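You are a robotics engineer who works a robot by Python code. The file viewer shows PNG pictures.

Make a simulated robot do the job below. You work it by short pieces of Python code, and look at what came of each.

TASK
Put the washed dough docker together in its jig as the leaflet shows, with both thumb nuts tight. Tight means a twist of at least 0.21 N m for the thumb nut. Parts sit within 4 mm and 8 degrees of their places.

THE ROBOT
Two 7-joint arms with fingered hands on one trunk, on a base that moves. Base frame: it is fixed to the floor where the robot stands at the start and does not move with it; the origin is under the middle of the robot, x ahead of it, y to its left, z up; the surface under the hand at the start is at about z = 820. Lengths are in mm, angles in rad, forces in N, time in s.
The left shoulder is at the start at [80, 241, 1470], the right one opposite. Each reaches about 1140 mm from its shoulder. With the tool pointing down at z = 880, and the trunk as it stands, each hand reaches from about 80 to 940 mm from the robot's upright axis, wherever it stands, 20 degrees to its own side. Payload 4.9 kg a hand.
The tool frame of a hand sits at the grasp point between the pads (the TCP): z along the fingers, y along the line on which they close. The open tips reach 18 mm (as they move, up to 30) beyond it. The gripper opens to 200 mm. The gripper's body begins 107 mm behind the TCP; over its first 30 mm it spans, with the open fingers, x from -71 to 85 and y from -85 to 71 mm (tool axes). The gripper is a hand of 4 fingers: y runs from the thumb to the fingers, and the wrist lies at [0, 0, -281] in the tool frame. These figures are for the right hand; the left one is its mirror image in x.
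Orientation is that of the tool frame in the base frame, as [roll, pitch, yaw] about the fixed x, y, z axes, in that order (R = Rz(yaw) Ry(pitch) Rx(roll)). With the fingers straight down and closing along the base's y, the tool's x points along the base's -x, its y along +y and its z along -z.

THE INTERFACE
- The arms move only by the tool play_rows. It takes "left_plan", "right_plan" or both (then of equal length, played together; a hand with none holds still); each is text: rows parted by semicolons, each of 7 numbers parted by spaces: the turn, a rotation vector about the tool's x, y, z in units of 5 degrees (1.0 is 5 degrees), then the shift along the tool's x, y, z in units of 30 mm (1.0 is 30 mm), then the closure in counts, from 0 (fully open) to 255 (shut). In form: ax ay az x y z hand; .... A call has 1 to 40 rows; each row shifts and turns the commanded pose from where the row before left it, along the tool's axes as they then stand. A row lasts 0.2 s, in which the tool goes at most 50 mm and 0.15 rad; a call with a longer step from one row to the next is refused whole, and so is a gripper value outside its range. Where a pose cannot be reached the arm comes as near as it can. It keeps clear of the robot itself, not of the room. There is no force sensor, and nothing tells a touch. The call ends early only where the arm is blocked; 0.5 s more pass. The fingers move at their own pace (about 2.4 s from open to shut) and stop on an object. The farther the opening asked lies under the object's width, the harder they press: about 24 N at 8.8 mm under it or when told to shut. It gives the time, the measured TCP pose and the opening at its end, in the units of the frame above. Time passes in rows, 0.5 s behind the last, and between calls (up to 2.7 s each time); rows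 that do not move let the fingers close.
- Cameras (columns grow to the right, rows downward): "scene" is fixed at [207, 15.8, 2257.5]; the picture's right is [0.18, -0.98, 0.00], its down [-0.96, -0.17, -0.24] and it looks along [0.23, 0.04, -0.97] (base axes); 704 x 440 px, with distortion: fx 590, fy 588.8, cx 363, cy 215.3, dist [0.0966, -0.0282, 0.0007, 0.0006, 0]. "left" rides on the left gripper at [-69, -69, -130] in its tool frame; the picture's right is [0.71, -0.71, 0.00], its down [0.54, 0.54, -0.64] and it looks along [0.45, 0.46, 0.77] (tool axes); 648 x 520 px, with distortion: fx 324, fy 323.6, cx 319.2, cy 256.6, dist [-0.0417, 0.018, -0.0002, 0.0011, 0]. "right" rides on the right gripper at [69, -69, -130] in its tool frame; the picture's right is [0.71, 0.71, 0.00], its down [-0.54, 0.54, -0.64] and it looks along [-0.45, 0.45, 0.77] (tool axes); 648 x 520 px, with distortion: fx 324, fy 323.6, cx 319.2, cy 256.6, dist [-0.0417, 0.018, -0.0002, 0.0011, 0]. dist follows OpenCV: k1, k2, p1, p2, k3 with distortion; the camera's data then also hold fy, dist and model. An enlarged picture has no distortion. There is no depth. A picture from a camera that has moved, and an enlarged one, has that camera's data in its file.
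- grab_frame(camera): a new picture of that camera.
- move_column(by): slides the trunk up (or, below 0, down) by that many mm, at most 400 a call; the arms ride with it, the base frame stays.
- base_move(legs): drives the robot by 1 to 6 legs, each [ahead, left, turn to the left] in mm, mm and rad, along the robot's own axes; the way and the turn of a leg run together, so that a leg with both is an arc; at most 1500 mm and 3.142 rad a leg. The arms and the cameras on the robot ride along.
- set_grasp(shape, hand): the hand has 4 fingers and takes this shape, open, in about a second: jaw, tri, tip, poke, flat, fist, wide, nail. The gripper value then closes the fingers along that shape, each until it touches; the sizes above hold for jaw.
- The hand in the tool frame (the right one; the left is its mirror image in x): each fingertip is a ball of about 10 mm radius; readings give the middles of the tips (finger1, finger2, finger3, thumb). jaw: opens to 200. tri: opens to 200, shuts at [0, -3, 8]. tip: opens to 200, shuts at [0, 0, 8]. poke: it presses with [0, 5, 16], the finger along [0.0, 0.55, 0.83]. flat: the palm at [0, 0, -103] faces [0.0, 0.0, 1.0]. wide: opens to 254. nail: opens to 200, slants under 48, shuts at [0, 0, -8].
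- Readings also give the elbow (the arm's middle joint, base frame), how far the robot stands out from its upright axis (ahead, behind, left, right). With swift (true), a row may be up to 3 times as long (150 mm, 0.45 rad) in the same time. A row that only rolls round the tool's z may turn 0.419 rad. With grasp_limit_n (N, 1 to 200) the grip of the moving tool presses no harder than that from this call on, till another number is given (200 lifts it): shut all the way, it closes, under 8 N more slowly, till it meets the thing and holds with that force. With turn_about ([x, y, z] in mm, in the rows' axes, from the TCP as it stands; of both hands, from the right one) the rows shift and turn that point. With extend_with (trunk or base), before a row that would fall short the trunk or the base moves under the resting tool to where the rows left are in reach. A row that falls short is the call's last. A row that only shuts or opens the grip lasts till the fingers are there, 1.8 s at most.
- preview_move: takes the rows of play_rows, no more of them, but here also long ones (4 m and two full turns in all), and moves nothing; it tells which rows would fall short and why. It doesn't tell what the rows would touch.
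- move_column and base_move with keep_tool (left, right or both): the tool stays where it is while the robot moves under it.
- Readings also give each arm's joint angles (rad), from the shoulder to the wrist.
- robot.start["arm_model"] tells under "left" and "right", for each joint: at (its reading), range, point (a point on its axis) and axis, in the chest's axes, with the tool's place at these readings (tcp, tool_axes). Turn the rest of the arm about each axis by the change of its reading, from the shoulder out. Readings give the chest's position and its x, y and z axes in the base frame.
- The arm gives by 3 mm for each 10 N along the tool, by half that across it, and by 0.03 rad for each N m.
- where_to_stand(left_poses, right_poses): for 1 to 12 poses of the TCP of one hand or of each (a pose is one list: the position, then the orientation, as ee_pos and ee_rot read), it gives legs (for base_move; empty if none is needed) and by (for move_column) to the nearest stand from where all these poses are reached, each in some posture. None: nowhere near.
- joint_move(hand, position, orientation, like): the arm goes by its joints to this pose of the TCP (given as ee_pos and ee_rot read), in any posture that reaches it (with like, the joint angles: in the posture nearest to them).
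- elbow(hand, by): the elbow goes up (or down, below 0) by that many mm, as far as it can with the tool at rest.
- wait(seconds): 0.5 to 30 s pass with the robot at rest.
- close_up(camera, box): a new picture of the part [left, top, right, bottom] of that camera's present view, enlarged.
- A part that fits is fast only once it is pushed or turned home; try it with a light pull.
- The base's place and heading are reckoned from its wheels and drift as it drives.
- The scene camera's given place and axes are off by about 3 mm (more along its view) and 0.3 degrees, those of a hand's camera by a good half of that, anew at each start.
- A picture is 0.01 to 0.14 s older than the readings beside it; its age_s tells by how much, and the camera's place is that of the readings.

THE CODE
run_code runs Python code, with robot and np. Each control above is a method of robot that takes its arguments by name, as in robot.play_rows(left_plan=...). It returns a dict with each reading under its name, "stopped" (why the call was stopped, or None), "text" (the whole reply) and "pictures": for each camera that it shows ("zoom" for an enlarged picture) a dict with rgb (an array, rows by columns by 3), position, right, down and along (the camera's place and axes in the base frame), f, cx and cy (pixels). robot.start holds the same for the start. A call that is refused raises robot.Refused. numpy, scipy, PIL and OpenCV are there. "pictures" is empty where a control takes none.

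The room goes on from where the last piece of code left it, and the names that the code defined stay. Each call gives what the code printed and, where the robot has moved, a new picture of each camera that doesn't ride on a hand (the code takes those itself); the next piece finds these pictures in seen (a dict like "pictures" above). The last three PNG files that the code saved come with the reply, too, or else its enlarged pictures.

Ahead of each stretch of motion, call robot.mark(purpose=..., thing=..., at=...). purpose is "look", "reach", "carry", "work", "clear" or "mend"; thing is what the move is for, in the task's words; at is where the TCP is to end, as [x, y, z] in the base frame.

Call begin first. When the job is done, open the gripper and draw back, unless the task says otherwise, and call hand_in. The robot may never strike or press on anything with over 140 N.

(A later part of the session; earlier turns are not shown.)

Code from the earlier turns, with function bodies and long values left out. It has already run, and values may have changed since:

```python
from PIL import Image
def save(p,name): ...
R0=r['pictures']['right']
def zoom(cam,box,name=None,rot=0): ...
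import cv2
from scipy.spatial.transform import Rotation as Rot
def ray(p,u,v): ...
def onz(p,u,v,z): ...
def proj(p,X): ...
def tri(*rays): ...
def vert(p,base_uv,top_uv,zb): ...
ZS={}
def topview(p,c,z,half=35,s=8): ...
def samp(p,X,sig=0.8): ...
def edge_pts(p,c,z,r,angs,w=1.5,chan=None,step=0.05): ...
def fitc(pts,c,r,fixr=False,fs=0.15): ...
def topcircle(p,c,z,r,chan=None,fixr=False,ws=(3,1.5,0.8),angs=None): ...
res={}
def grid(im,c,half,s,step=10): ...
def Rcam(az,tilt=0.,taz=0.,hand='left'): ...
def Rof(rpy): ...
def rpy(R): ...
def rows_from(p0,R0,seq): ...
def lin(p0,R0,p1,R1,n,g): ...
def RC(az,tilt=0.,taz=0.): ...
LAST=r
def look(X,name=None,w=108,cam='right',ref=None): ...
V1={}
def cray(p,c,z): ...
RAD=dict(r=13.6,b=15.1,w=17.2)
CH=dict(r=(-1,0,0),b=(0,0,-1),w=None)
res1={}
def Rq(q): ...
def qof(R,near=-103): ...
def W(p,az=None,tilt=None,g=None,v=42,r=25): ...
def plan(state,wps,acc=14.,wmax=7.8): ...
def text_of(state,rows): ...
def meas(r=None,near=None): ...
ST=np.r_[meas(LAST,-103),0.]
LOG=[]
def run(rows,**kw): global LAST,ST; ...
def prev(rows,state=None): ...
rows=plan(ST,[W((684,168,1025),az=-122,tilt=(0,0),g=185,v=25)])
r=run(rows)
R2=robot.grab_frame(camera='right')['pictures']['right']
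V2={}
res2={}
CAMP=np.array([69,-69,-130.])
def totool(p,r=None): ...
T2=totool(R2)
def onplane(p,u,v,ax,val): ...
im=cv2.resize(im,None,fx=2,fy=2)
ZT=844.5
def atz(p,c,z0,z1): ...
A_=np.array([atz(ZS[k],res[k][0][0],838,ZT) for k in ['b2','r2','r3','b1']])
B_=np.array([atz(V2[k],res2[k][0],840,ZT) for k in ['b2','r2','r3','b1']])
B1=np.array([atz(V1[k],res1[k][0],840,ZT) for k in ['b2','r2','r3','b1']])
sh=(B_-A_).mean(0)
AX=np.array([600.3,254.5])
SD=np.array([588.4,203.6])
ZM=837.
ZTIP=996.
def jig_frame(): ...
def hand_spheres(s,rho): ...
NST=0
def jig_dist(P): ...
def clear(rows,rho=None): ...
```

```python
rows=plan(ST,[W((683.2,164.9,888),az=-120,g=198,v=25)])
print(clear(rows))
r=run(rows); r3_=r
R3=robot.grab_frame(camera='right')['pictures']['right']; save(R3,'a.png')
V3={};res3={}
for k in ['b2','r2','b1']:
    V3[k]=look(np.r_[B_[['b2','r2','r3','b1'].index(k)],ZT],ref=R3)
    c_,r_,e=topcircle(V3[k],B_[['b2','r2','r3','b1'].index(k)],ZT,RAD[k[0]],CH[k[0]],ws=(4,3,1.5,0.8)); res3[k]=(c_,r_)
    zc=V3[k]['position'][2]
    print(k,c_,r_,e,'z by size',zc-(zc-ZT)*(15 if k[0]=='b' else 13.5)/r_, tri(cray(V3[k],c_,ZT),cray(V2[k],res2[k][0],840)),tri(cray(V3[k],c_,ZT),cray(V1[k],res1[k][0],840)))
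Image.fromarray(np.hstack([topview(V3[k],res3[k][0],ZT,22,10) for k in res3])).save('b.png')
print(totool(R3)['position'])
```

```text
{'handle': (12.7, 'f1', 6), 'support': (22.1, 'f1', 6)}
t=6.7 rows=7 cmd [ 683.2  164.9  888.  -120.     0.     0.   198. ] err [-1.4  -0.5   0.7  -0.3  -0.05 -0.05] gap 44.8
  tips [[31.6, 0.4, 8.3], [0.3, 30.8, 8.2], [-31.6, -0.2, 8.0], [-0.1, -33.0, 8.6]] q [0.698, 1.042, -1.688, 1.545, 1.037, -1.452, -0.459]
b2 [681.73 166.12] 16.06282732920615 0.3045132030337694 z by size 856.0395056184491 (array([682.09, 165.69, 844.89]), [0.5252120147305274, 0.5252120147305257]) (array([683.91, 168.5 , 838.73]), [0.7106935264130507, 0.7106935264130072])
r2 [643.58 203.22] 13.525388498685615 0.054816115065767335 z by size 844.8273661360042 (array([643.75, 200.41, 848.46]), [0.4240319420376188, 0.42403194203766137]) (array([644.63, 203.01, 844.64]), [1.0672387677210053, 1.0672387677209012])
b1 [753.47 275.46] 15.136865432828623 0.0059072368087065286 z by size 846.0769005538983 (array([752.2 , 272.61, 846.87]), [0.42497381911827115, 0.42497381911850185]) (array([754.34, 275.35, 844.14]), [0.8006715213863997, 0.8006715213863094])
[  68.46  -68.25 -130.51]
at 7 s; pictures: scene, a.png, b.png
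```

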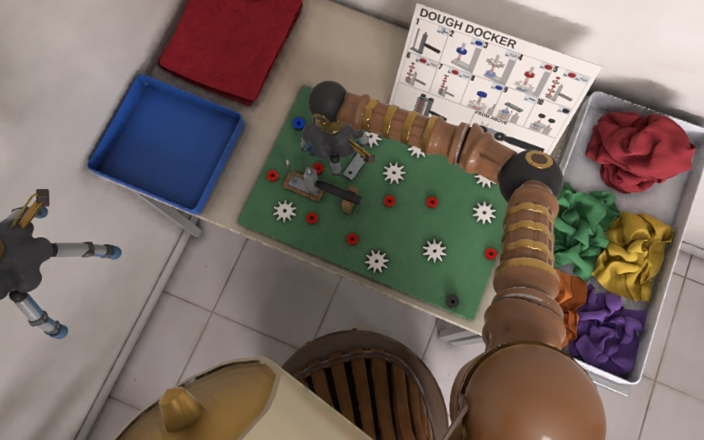

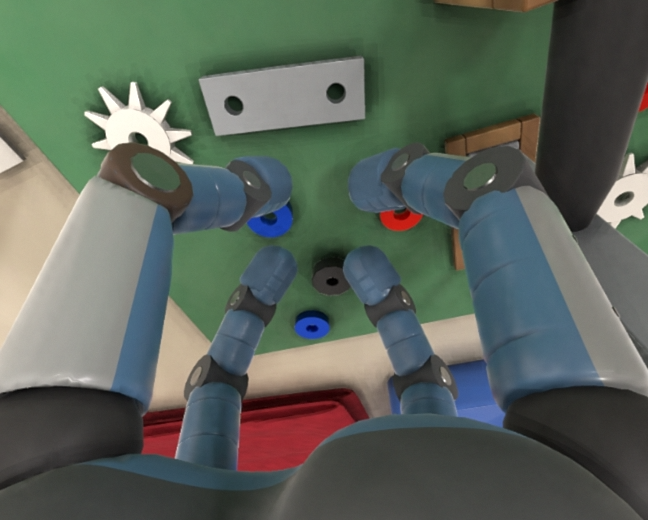

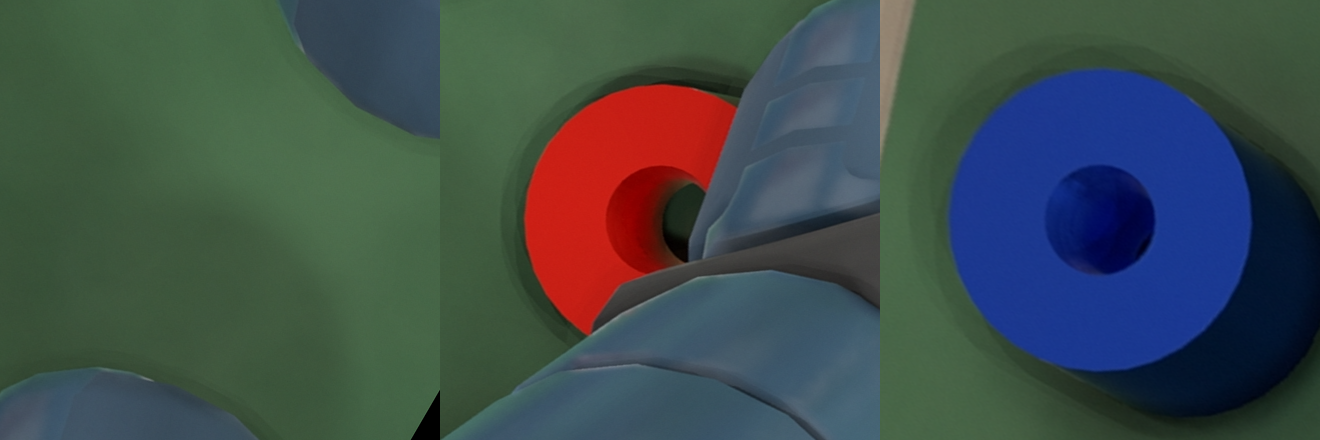

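```python
X=onz(R3,270,217,ZT); print(X)
p=look(X,'a.png',ref=R3)
c_,r_,e=topcircle(p,X,ZT,15.05,CH['b'],ws=(4,3,1.5,0.8),fixr=True); print(c_,r_,e)
B2=c_
Image.fromarray(grid(topview(R3,(680,170),ZT,120,4),(680,170),120,4,20)).save('b.png')
zoom('scene',[230,80,540,330],'c.png');
```

```text
[717.62 163.48 844.5 ]
[719.87 164.07] 15.05 0.23101412362181506
at 7 s; pictures: a.png, b.png, c.png
```

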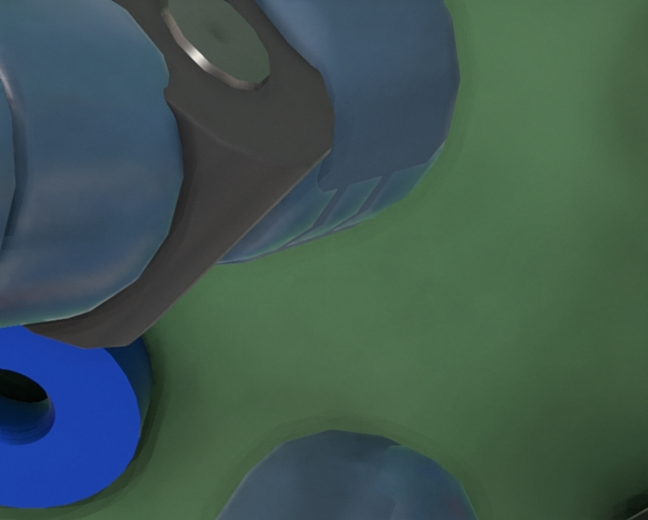

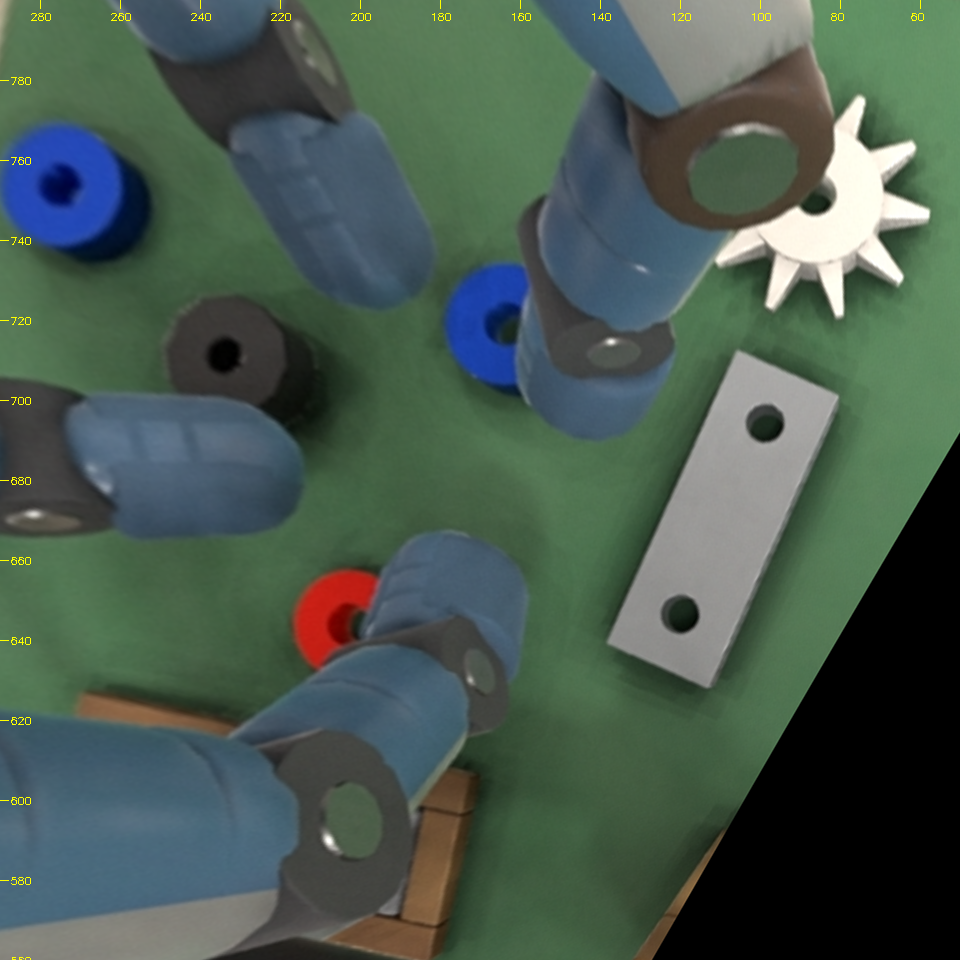

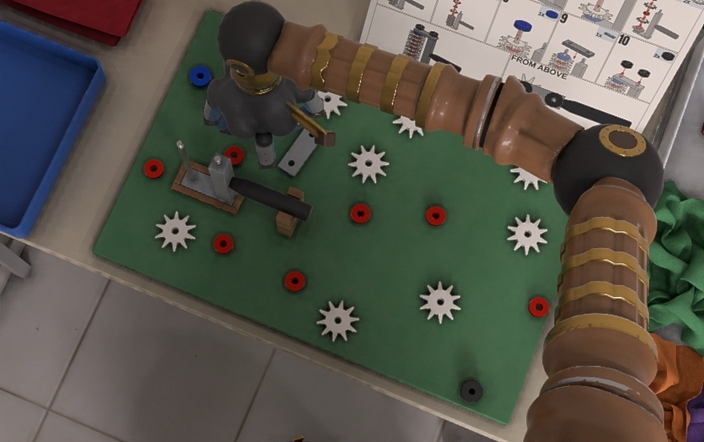

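```python
p=zoom('right',[220,175,328,262])
c_,r_,e=topcircle(p,(719,163.5),ZT,15.05,CH['b'],ws=(2,1.5,0.8),fixr=True,angs=np.radians(np.linspace(10,160,80))); print(c_,r_,e)
OFF=np.array([-1.0,0.3,0.7])   # measured minus commanded
tgt=np.r_[c_,854.7]-OFF
robot.mark(purpose='reach',thing='first blue spacer',at=np.r_[c_,855].tolist())
rows=plan(ST,[W(tgt+[0,0,24],v=25,r=12),W(tgt,v=8)])
r=run(rows)
R4=robot.grab_frame(camera='right')['pictures']['right']
G=zoom('right',[240,140,402,290],'a.png')
c2,r2_,e=topcircle(G,c_,ZT,15.05,CH['b'],ws=(3,1.5,0.8)); zc=G['position'][2]
print(c2,r2_,e,'z by size',zc-(zc-ZT)*15/r2_, meas())
```

```text
[720.09 164.32] 15.05 0.23657189500226572
t=8.4 rows=5 cmd [ 721.09  164.02  854.   -120.      0.      0.    198.  ] err [ 0.31 -0.62  4.   -0.18 -0.55 -0.17] gap 45.6
  tips [[31.6, 0.4, 8.3], [0.3, 30.8, 8.2], [-31.1, -2.3, 7.3], [-0.1, -33.0, 8.6]] q [0.653, 1.023, -1.663, 1.382, 1.031, -1.386, -0.564]
[719.54 165.2 ] 15.962774904506713 0.2547618335390851 z by size 853.0645532971436 [ 721.4   163.4   858.   -120.18   -0.55   -0.17]
at 8 s; pictures: scene, a.png
```

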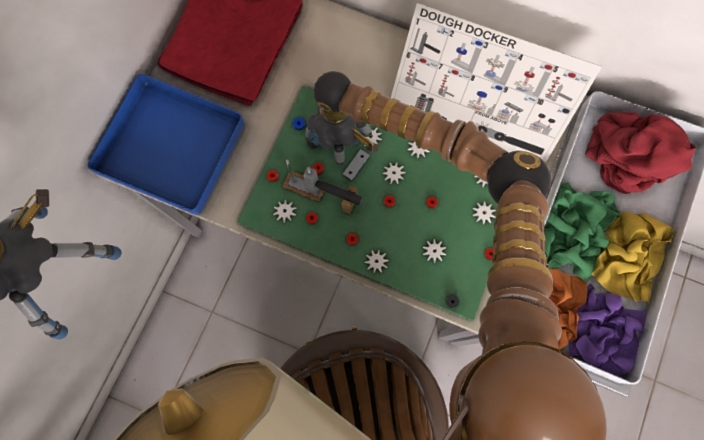

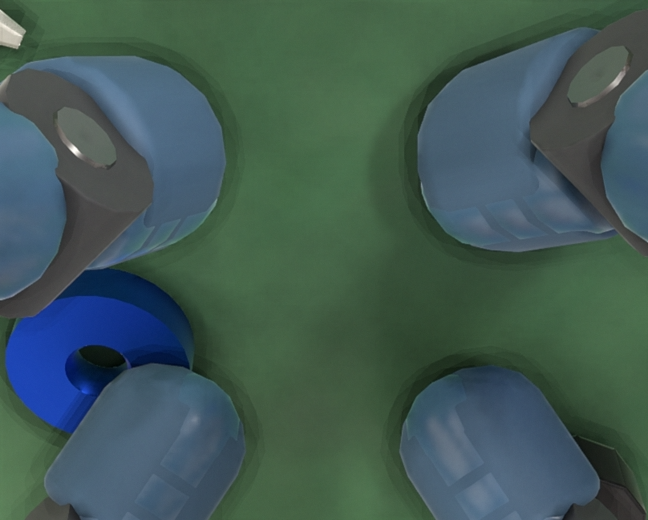

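```python
save(R4,'a.png')
Image.fromarray(grid(topview(R4,(735,165),ZT,60,8),(735,165),60,8,10)).save('b.png')
zoom('scene',[290,95,402,165],'c.png');
print(LAST['text'])
print(plan(LOG[-2][0],[W(tgt+[0,0,24],v=25,r=12),W(tgt,v=8)]))
```

```text
time: 8.4
left_ee_pos: [264.4, 589.4, 1185.1]
left_ee_rot: [-3.142, -0.001, -2.685]
left_finger_gap: 200.1
left_shape: jaw
left_fingertips: [[-109.8, 0.1, 8.3], [0.5, 109.4, 8.1], [109.7, -0.1, 8.3], [0.4, -109.9, 8.1]]
left_joint angles: [-1.751, -1.159, 1.817, 2.248, 1.379, -2.007, 2.332]
left_elbow: [-112.0, 661.3, 1300.4]
right_ee_pos: [721.4, 163.4, 858.0]
right_ee_rot: [-3.142, 0.01, -2.883]
right_finger_gap: 45.6
right_shape: jaw
right_fingertips: [[31.6, 0.4, 8.3], [0.3, 30.8, 8.2], [-31.1, -2.3, 7.3], [-0.1, -33.0, 8.6]]
right_joint angles: [0.653, 1.023, -1.663, 1.382, 1.031, -1.386, -0.564]
right_elbow: [557.6, -210.5, 1234.5]
right joints allow a turn about the tool's z of: [4.014, -2.443]
trunk travel left (down, up): [-488.0, 352.0]
robot x, y, heading: [-0.5, -3.3, 0.46]
stands out: [803.0, 300.0, 735.0, 525.0]
chest position: [3.5, 3.5, 1469.0]
chest axes: [[0.8963, 0.4435, -0.0035], [-0.4435, 0.8963, -0.0012], [0.0026, 0.0027, 1.0]]
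[[ 692.4   164.69  885.57 -120.      0.      0.    198.  ]
 [ 712.91  164.21  879.85 -120.      0.      0.    198.  ]
 [ 720.96  164.03  868.49 -120.      0.      0.    198.  ]
 [ 721.09  164.02  860.48 -120.      0.      0.    198.  ]
 [ 721.09  164.02  854.   -120.      0.      0.    198.  ]]
at 8 s; pictures: a.png, b.png, c.png
```

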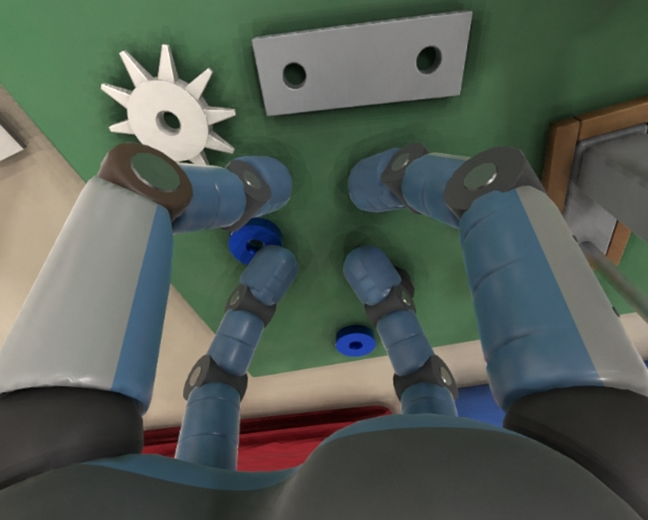

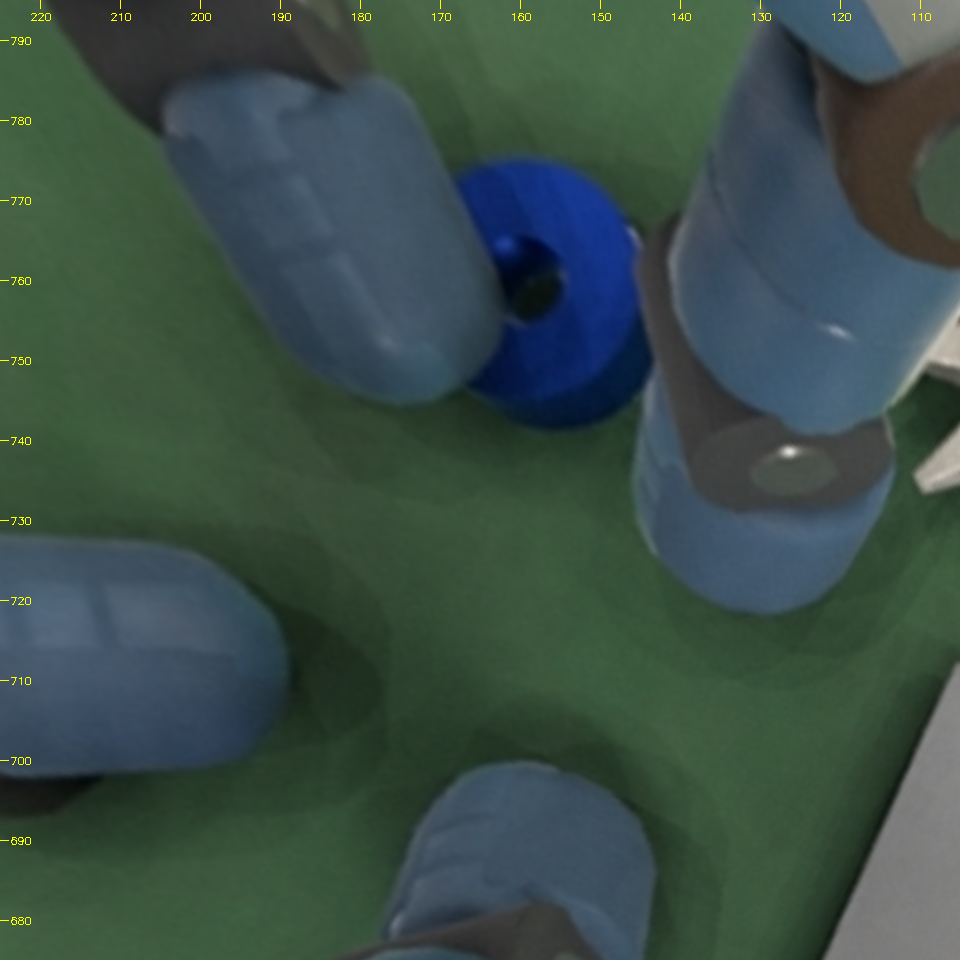

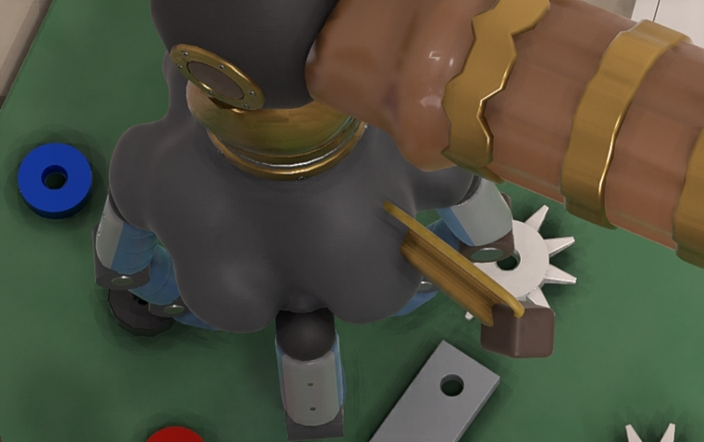

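```python
robot.mark(purpose='mend',thing='first blue spacer, which shifted',at=[760,160,876])
rows=plan(ST,[W(ST[:3]+[0,0,28],v=12,r=8),W((761,159.7,880),v=18,r=5),W((761,159.7,875),v=8)])
r=run(rows)
R5=robot.grab_frame(camera='right')['pictures']['right']; save(R5,'b.png')
G=zoom('right',[240,130,402,260],'a.png')
c2,r2_,e=topcircle(G,(760,160),ZT,15.05,CH['b'],ws=(3,1.5,0.8)); zc=G['position'][2]
print(c2,r2_,e,'z by size',zc-(zc-ZT)*15/r2_, meas(),totool(G)['position'])
```

```text
t=10.0 rows=6 cmd [ 761.   159.7  875.  -120.     0.     0.   198. ] err [ 0.5   1.7   1.6  -0.24 -0.13 -0.19] gap 45.1
  tips [[31.6, 0.4, 8.3], [0.3, 30.8, 8.2], [-33.4, -0.2, 8.1], [-0.1, -33.0, 8.6]] q [0.621, 1.066, -1.623, 1.29, 1.091, -1.388, -0.642]
[759.59 160.47] 15.041439864803847 0.011107951671840866 z by size 844.9441134802533 [ 761.5   161.4   876.6  -120.24   -0.13   -0.19] [  70.29  -68.53 -129.49]
at 10 s; pictures: scene, b.png, a.png
```

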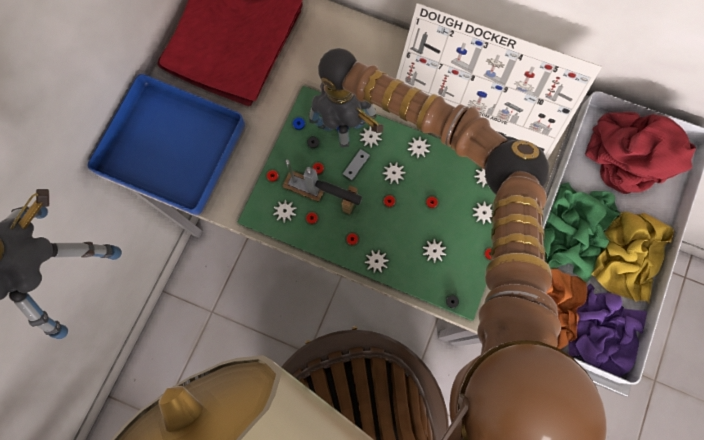

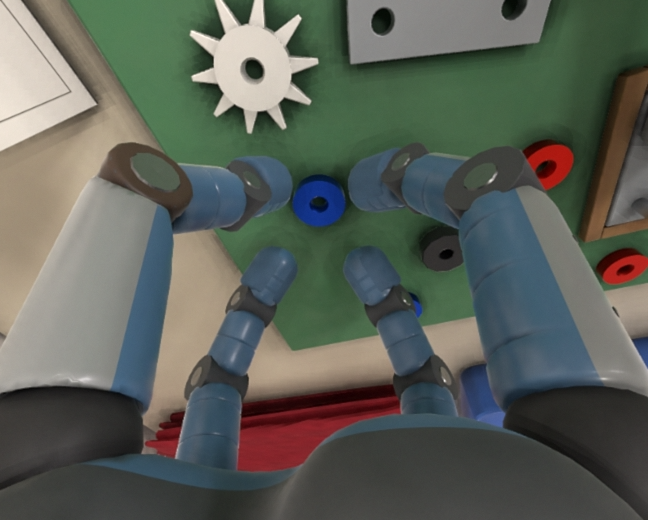

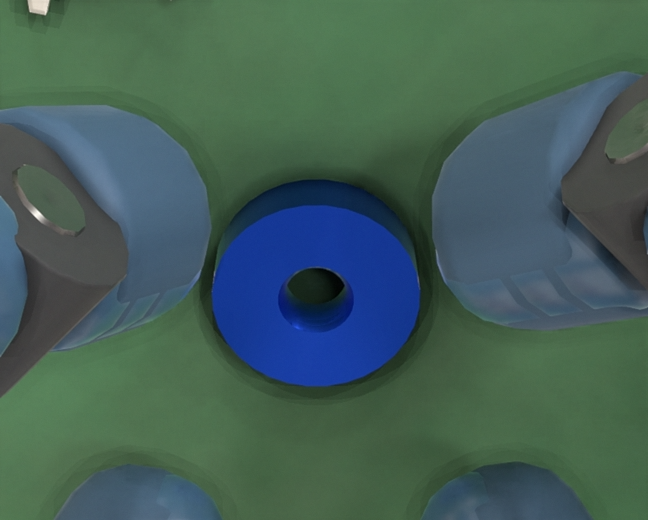

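```python
s40,c40=np.sin(np.radians(40)),np.cos(np.radians(40)); h_=np.sqrt(.5)
CAMR=np.array([[h_,h_,0],[-h_*c40,h_*c40,-s40],[-h_*s40,h_*s40,c40]])  # rows: right, down, along in tool axes
def bestpose(p,r=None):
    r=r or LAST; R1_=Rof(r['right_ee_rot']); t1=np.array(r['right_ee_pos'])
    M=np.array([p['right'],p['down'],p['along']]); R2_=Rot.from_matrix(M.T@CAMR).as_matrix(); t2=np.array(p['position'])-R2_@CAMP
    R=Rot.from_matrix([R1_,R2_]).mean().as_matrix(); return (t1+t2)/2,R
def fix(p,t,R):
    q=dict(p); q['position']=t+R@CAMP
    for k,a in zip(('right','down','along'),CAMR): q[k]=R@a
    return q
def shot(box=None,name=None):
    p=zoom('right',box,name) if box is not None else robot.grab_frame(camera='right')['pictures']['right']
    if box is None and name: save(p,name)
    t,R=bestpose(p); q=fix(p,t,R); q['t']=t;q['R']=R; return q
G=shot([240,130,402,260]); c2,r2_,e=topcircle(G,(760,160),ZT,15.05,CH['b'],ws=(3,1.5,0.8)); print(c2,r2_,G['t'])
d=c2-G['t'][:2]; print(d)
robot.mark(purpose='reach',thing='first blue spacer',at=np.r_[c2,854].tolist())
tgt=np.r_[ST[:2]+d,852.5]
r=run(plan(ST,[W(tgt+[0,0,10],v=8,r=5),W(tgt,v=5)]))
G=shot([240,140,402,290],'a.png'); c2,r2_,e=topcircle(G,c2,ZT,15.05,CH['b'],ws=(3,1.5,0.8)); zc=G['position'][2]
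print(c2,r2_,e,'z by size',zc-(zc-ZT)*15/r2_,G['t'])
```

```text
[760.52 160.64] 15.082310376602837 [760.68 161.43 876.27]
[-0.16 -0.79]
t=11.0 rows=4 cmd [ 760.84  158.91  852.5  -120.      0.      0.    198.  ] err [-0.04 -0.61  2.   -0.24 -0.16 -0.08] gap 45.1
  tips [[31.6, 0.4, 8.3], [0.3, 30.8, 8.2], [-33.4, -0.2, 8.1], [-0.1, -33.0, 8.6]] q [0.611, 1.04, -1.627, 1.248, 1.073, -1.356, -0.663]
[760.74 159.64] 15.144141068779593 0.002403711023895916 z by size 845.8256189569329 [761.16 158.84 854.02]
at 11 s; pictures: scene, a.png
```

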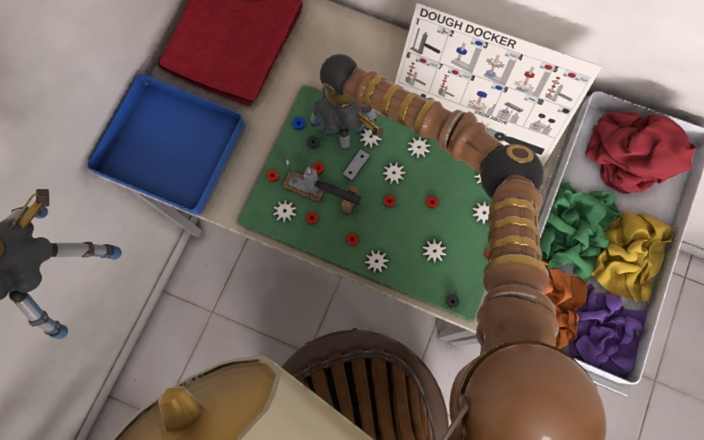

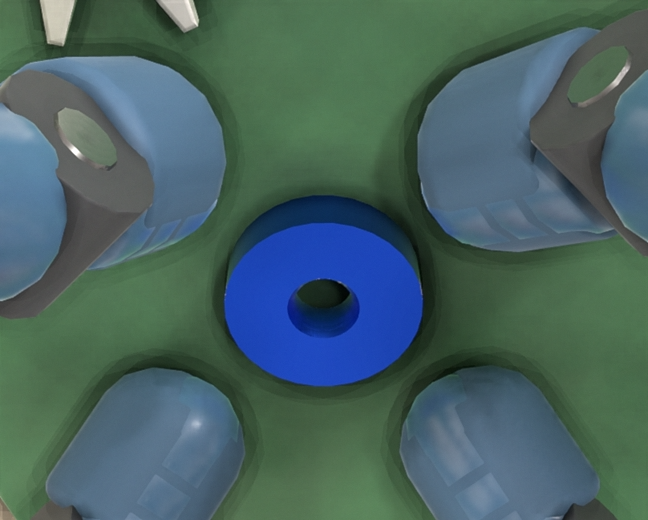

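```python
def tool_shot(box,name=None):
    p=zoom('right',box,name)
    # a frame like the base frame, but riding on the tool: origin at the TCP, z up
    Rt=np.diag([-1.,1,-1]); q=fix(p,np.zeros(3),Rt); q['Rt']=Rt; q['raw']=p; return q
def inhand(q,kind,c0=(0,0),z0=-10,R=None,ws=(3,1.5,0.8),angs=None):
    R=R or dict(b=15.,r=13.5,w=17.)[kind]
    c,r_,e=topcircle(q,c0,z0,R,CH[kind],ws=ws,angs=angs)
    o=q['position']; X=o+(np.r_[c,z0]-o)*R/r_
    return X,c,r_,e
BOX=[240,140,402,290]
q=tool_shot(BOX); print(inhand(q,'b'))
s=ST.copy(); s[2]-=2; r=run([s])
q=tool_shot(BOX,'a.png'); print(inhand(q,'b')); print(bestpose(q['raw'])[0])
```

```text
(array([-0.83,  0.26, -8.3 ]), array([0.01, 1.11]), np.float64(15.183974012373183), np.float64(0.007148455898692063))
t=11.5 rows=1 cmd [ 760.84  158.91  850.5  -120.      0.      0.    198.  ] err [ 0.36  0.39  1.5  -0.24 -0.27 -0.11] gap 45.1
  tips [[31.6, 0.4, 8.3], [0.3, 30.8, 8.2], [-33.4, -0.2, 8.1], [-0.1, -33.0, 8.6]] q [0.609, 1.038, -1.628, 1.246, 1.072, -1.354, -0.663]
(array([-0.64,  0.12, -6.6 ]), array([1.07, 1.84]), np.float64(15.373311761217137), np.float64(0.0020261559202232604))
[761.   159.69 851.81]
at 12 s; pictures: scene, a.png
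```

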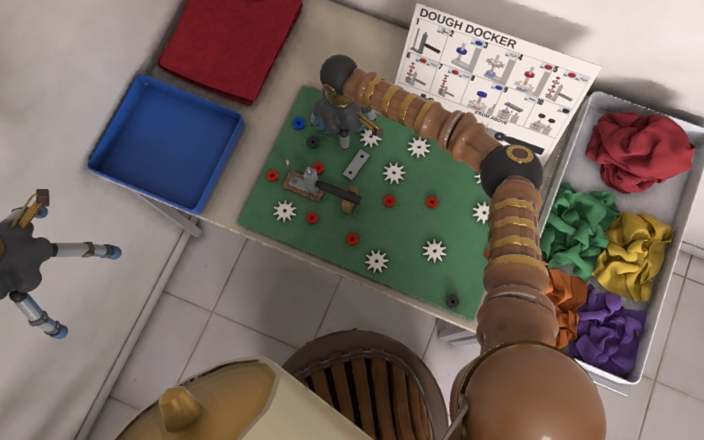

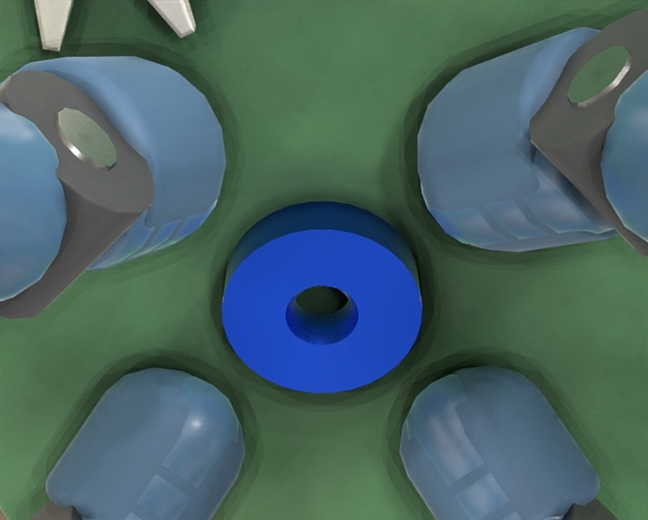

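```python
s=ST.copy(); s[2]-=2; r=run([s])
q=tool_shot(BOX,'a.png'); print(inhand(q,'b')); print(bestpose(q['raw'])[0])
```

```text
t=11.9 rows=1 cmd [ 760.84  158.91  848.5  -120.      0.      0.    198.  ] err [ 0.36  0.29  3.1  -0.24 -0.27 -0.11] gap 44.8
  tips [[31.6, 0.4, 8.3], [0.3, 30.8, 8.2], [-33.4, -0.2, 8.1], [0.5, -31.8, 8.2]] q [0.609, 1.038, -1.628, 1.244, 1.07, -1.354, -0.663]
(array([-0.64,  0.14, -6.2 ]), array([1.27, 2.06]), np.float64(15.418351287408013), np.float64(0.005782155981596482))
[761.01 159.59 851.39]
at 12 s; pictures: scene, a.png
```

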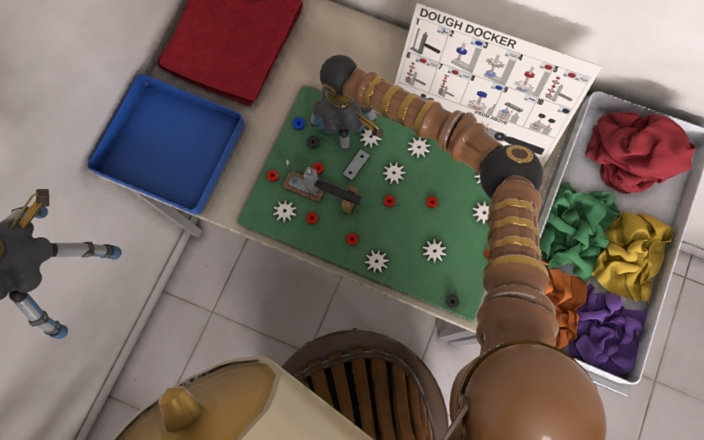

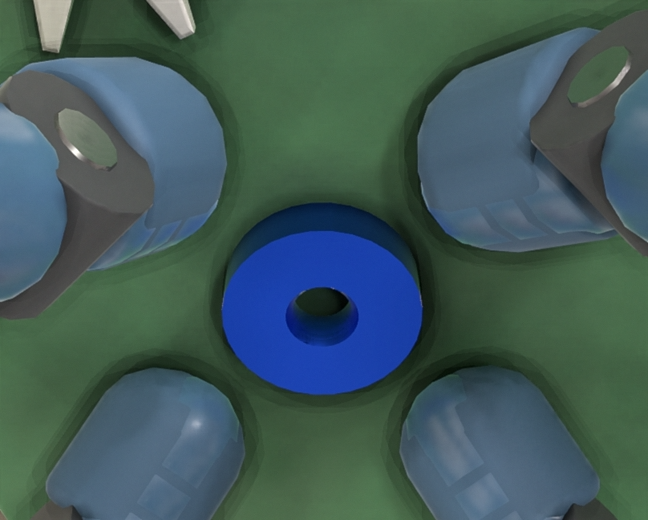

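```python
s1=ST.copy(); s1[2]=850.1; s2=s1.copy(); s2[6]=255
r=run([s1,s2],grasp_limit_n=10)
q=tool_shot(BOX,'a.png'); print(inhand(q,'b')); print(bestpose(q['raw'])[0])
```

```text
t=12.8 rows=2 cmd [ 760.84  158.91  850.1  -120.      0.      0.    255.  ] err [-0.24 -1.81  1.3  -0.36 -0.18  0.23] gap 27.9
  tips [[24.2, 0.0, 8.2], [0.2, 25.2, 6.8], [-24.8, 0.4, 8.5], [-0.4, -24.5, 8.6]] q [0.607, 1.038, -1.628, 1.243, 1.07, -1.356, -0.661]
(array([-0.99, -0.6 , -6.58]), array([0.72, 1.11]), np.float64(15.375899388508085), np.float64(0.04785343513560392))
[760.37 158.32 851.37]
at 13 s; pictures: scene, a.png
```

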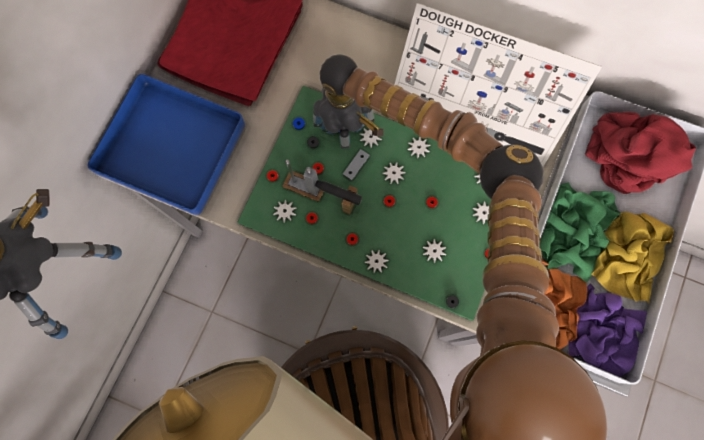

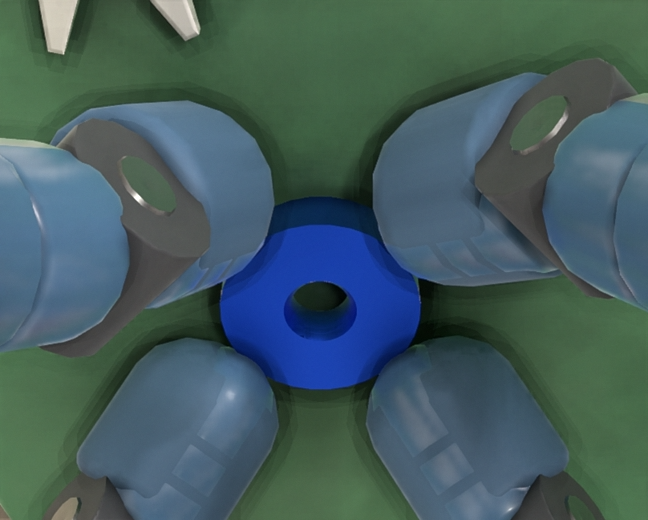

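```python
R6=shot()
def campose(s):
    return fix(R6,np.array(s[:3],float),Rq(s[3:6]))
im=np.ascontiguousarray(R6['rgb']).astype(np.uint8)
for i,s in enumerate([(700,195,1040,-112,0,0),(660,219,1060,-108,0,0),(630,237,1070,-105,0,0),(600,254.5,1070,-103,0,0),(600,254.5,1030,-103,0,0)]):
    for X,col in ((np.r_[AX,997],(255,255,0)),(np.r_[SD,997],(255,0,255))):
        u,v=proj(campose(s),X); cv2.circle(im,(int(u),int(v)),5,col,1); cv2.putText(im,str(i),(int(u)+6,int(v)),0,0.4,col,1)
Image.fromarray(im).save('a.png')
```

```text
at 13 s; pictures: a.png
```

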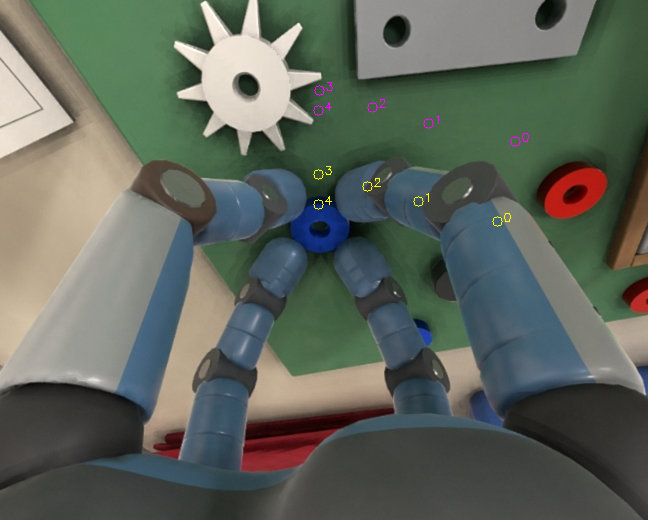

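```python
robot.mark(purpose='carry',thing='first blue spacer onto the axle',at=[600,254.5,990])
rows=plan(ST,[W(ST[:3]+[0,0,25],v=8,r=8),W((750,166,1000),az=-116,v=40,r=60),W((685,204,1045),az=-110,v=40)])
print(clear(rows,25))
r=run(rows)
K1=shot(name='b.png')
def around(ref,X,w=108):
    u,v=proj(ref,X); h=w*520/648
    l=min(max(u-w/2,0),648-w); t=min(max(v-h/2,0),520-h)
    return [int(round(l)),int(round(t)),int(round(l+w)),int(round(t+h))]
K1s=shot(around(K1,np.r_[SD,997]),'a.png')
q=tool_shot(BOX,'c.png'); print(inhand(q,'b'))
```

```text
{}
t=15.3 rows=10 cmd [ 685.  204. 1045. -110.    0.    0.  255.] err [-0.9   1.8  -1.5  -0.04 -0.48 -0.06] gap 0.2
  tips [[11.5, 0.1, 10.9], [-0.2, 10.9, 9.9], [-10.6, 0.2, 9.4], [-0.4, -9.4, 9.2]] q [0.618, 1.222, -1.541, 1.649, 1.213, -1.62, -0.531]
(array([-5.47, -5.73, -0.22]), array([-0.7 , -0.99]), np.float64(16.125963095586236), np.float64(0.24340401774584208))
at 15 s; pictures: scene, b.png, a.png, c.png
```

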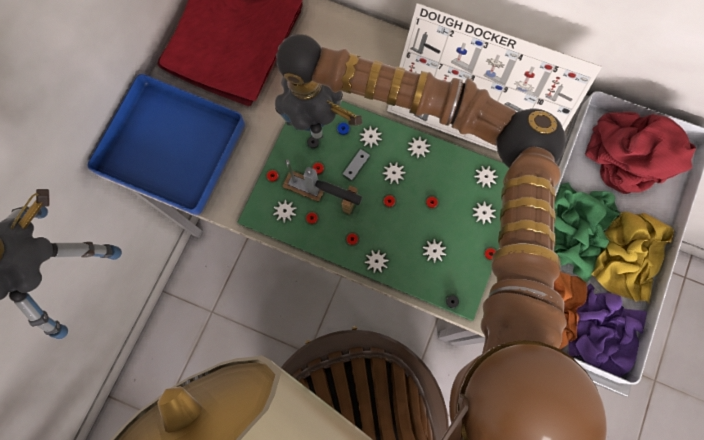

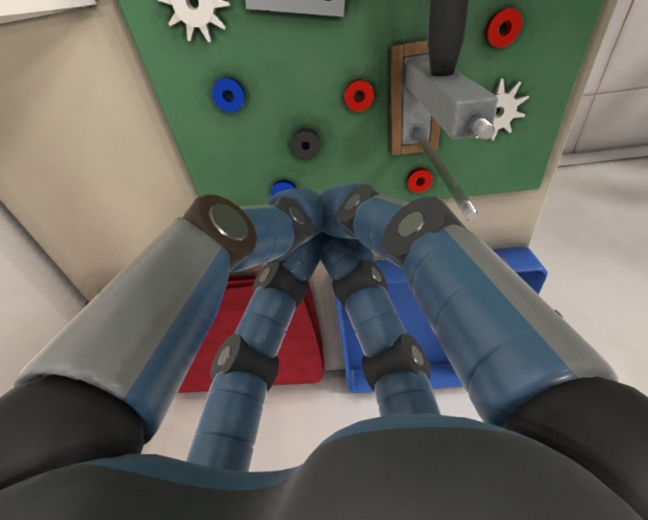

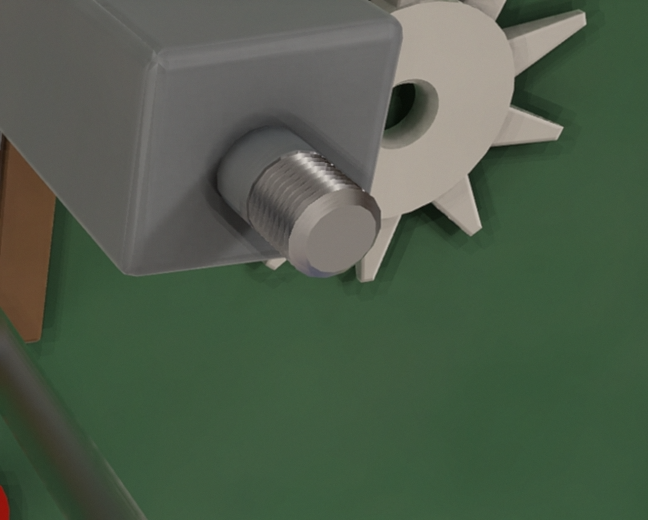

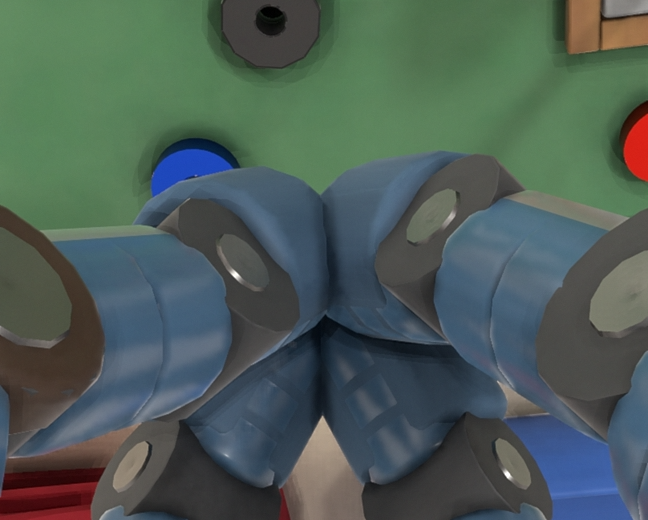

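```python
K1a=shot(around(K1,np.r_[AX,997]),'a.png')
K1b=shot(around(K1,(760,160,843)))
K1r={k:shot(around(K1,np.r_[X,843])) for k,X in dict(r2=(644,202),r3=(515,192),r1=(605,312),n1=(710,230)).items()}
print(topcircle(K1b,(760,160),842,15.05,CH['b'],ws=(6,3,1.5,0.8)))
Image.fromarray(np.hstack([grid(topview(K1a,AX,997,10,25),AX,10,25,5),grid(topview(K1s,SD,997,10,25),SD,10,25,5)])).save('b.png')
robot.mark(purpose='mend',thing='first blue spacer, which slipped from the jaw grip',at=[760,160,850])
r=robot.set_grasp(shape='nail',hand='right'); LAST=r; ST[6]=0
print(r['text'])
shot(name='c.png');
```

```text
(array([761.52, 158.69]), np.float64(15.13751188355015), np.float64(0.003391045670507964))
time: 16.2
left_ee_pos: [264.9, 589.5, 1185.1]
left_ee_rot: [-3.142, -0.001, -2.685]
left_finger_gap: 200.1
left_shape: jaw
left_fingertips: [[-109.8, 0.1, 8.3], [0.5, 109.4, 8.1], [109.7, -0.1, 8.3], [0.4, -109.9, 8.1]]
left_joint angles: [-1.749, -1.157, 1.815, 2.25, 1.377, -2.007, 2.332]
left_elbow: [-111.3, 661.7, 1303.3]
right_ee_pos: [684.4, 205.6, 1043.1]
right_ee_rot: [3.139, 0.005, -2.707]
right_finger_gap: 191.5
right_shape: nail
right_fingertips: [[141.9, -0.1, -10.0], [-0.9, 101.8, 11.4], [-140.6, -0.4, -8.9], [0.1, -104.8, 10.8]]
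right_joint angles: [0.618, 1.22, -1.541, 1.648, 1.215, -1.62, -0.532]
right_elbow: [598.3, -204.2, 1320.2]
trunk travel left (down, up): [-488.0, 352.0]
robot x, y, heading: [-0.6, -3.3, 0.46]
stands out: [860.0, 300.0, 735.0, 534.0]
chest position: [5.8, 4.5, 1470.4]
chest axes: [[0.8963, 0.4435, -0.0042], [-0.4435, 0.8963, -0.0011], [0.0033, 0.0029, 1.0]]
at 16 s; pictures: scene, a.png, b.png, c.png
```

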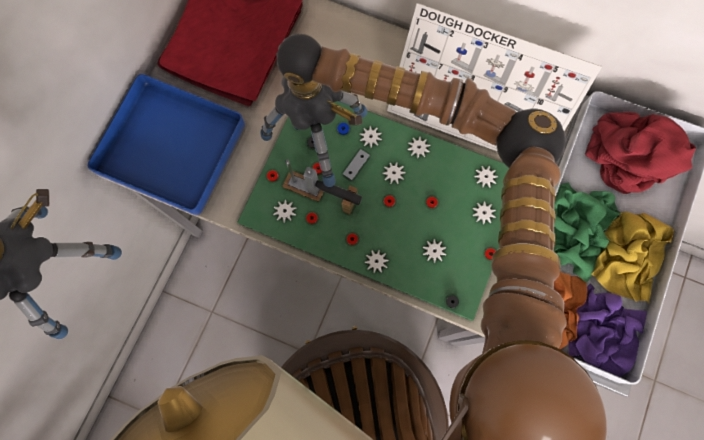

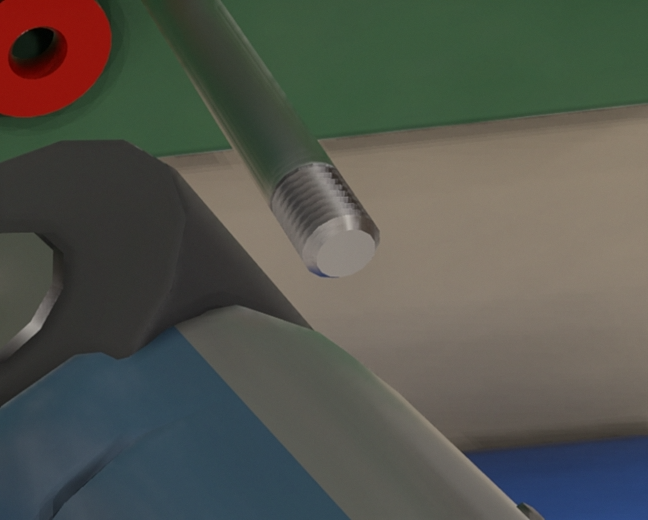

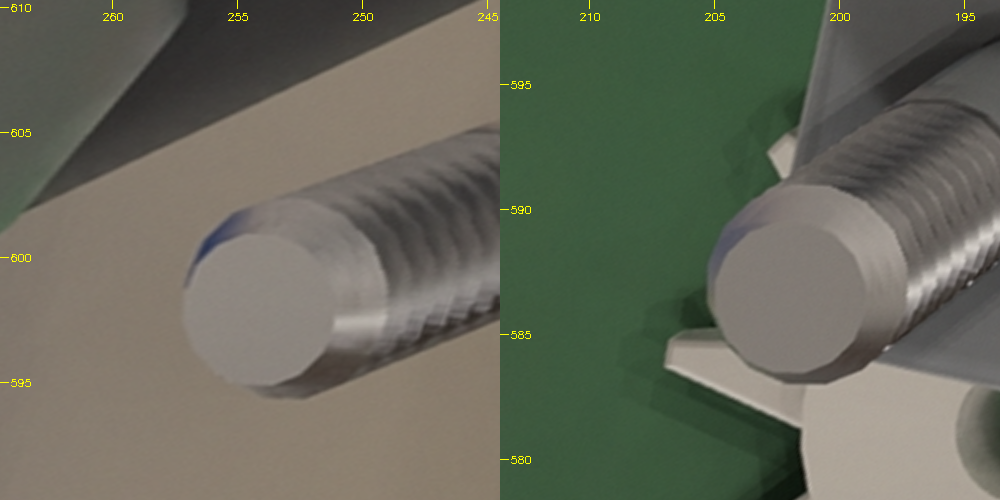

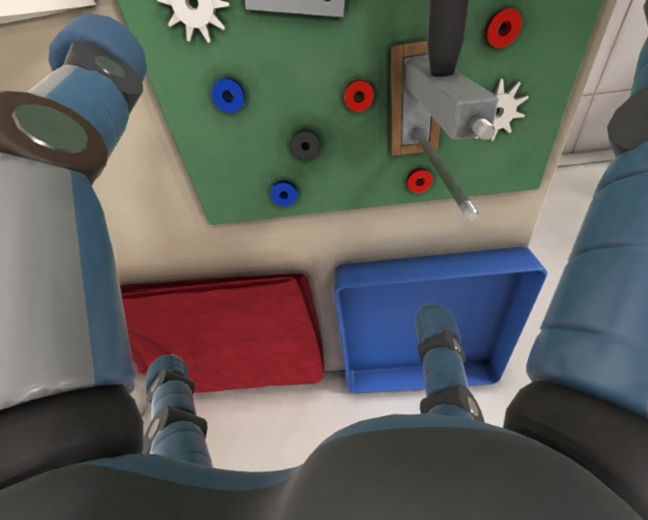

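```python
robot.mark(purpose='reach',thing='first blue spacer',at=[761,159,838])
rows=plan(ST,[W((750,165,1020),az=-122,g=201,v=35,r=50),W((761,159,885),az=-133,g=201,v=30)])
print(len(rows))
r=run(rows)
N1=shot(name='a.png')
q=tool_shot(BOX,'b.png')
zoom('scene',[280,70,420,170],'c.png');
```

```text
9
t=18.6 rows=9 cmd [ 761.  159.  885. -133.    0.    0.  201.] err [ 0.4  -1.   -0.2   0.27 -0.18  0.26] gap 61.7
  tips [[144.3, 0.0, -11.6], [0.3, 35.4, -3.8], [-146.9, -0.6, -13.1], [0.4, -46.6, 7.1]] q [0.628, 1.054, -1.592, 1.306, 1.066, -1.421, -0.428]
at 19 s; pictures: scene, a.png, b.png, c.png
```

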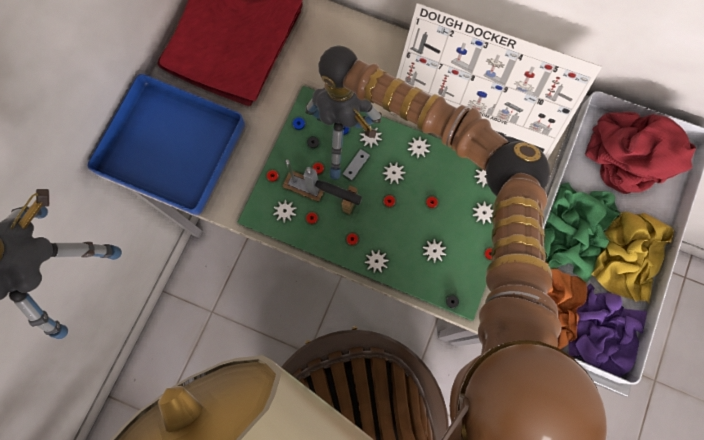

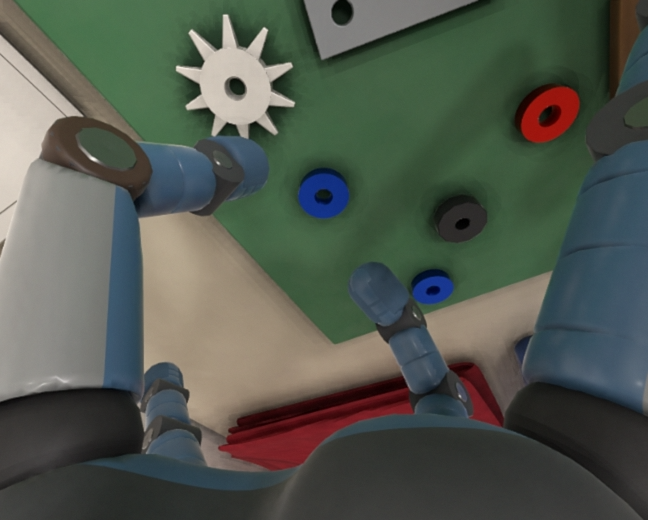

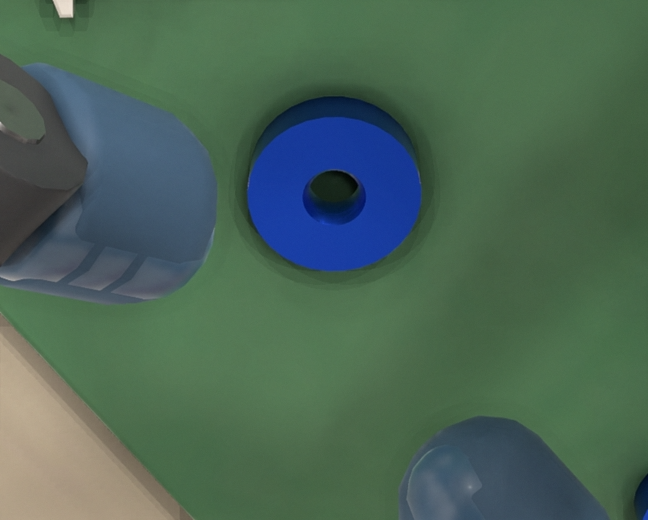

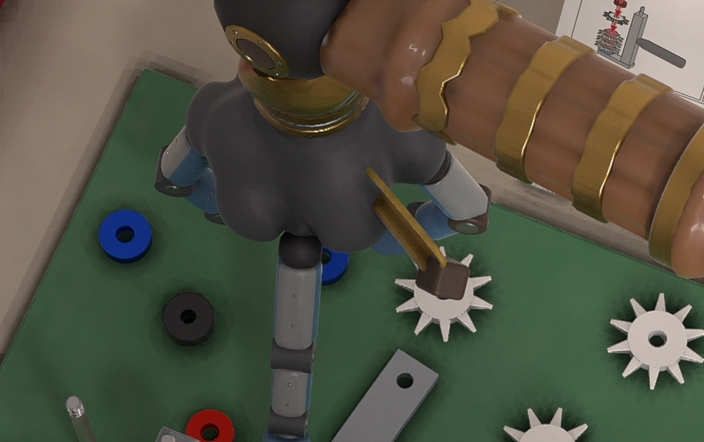

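```python
rows=plan(ST,[W((760.8,159.3,866),v=4)])
r=run(rows)
N1=shot(name='a.png')
q=tool_shot(BOX,'b.png')
print(inhand(q,'b',z0=-22,ws=(5,3,1.5,.8)))
```

```text
t=20.7 rows=5 cmd [ 760.8  159.3  866.  -133.     0.     0.   201. ] err [ 0.8   0.    0.8   0.27 -0.18  0.26] gap 42.8
  tips [[143.4, 0.7, -11.1], [0.3, 30.9, -7.9], [-146.1, 0.2, -13.5], [0.1, -31.3, -8.0]] q [0.614, 1.035, -1.593, 1.267, 1.052, -1.396, -0.443]
(array([ -3.01,  -0.61, -21.75]), array([-2.91, -0.5 ]), np.float64(15.024573267833208), np.float64(0.049165626504381166))
at 21 s; pictures: scene, a.png, b.png
```

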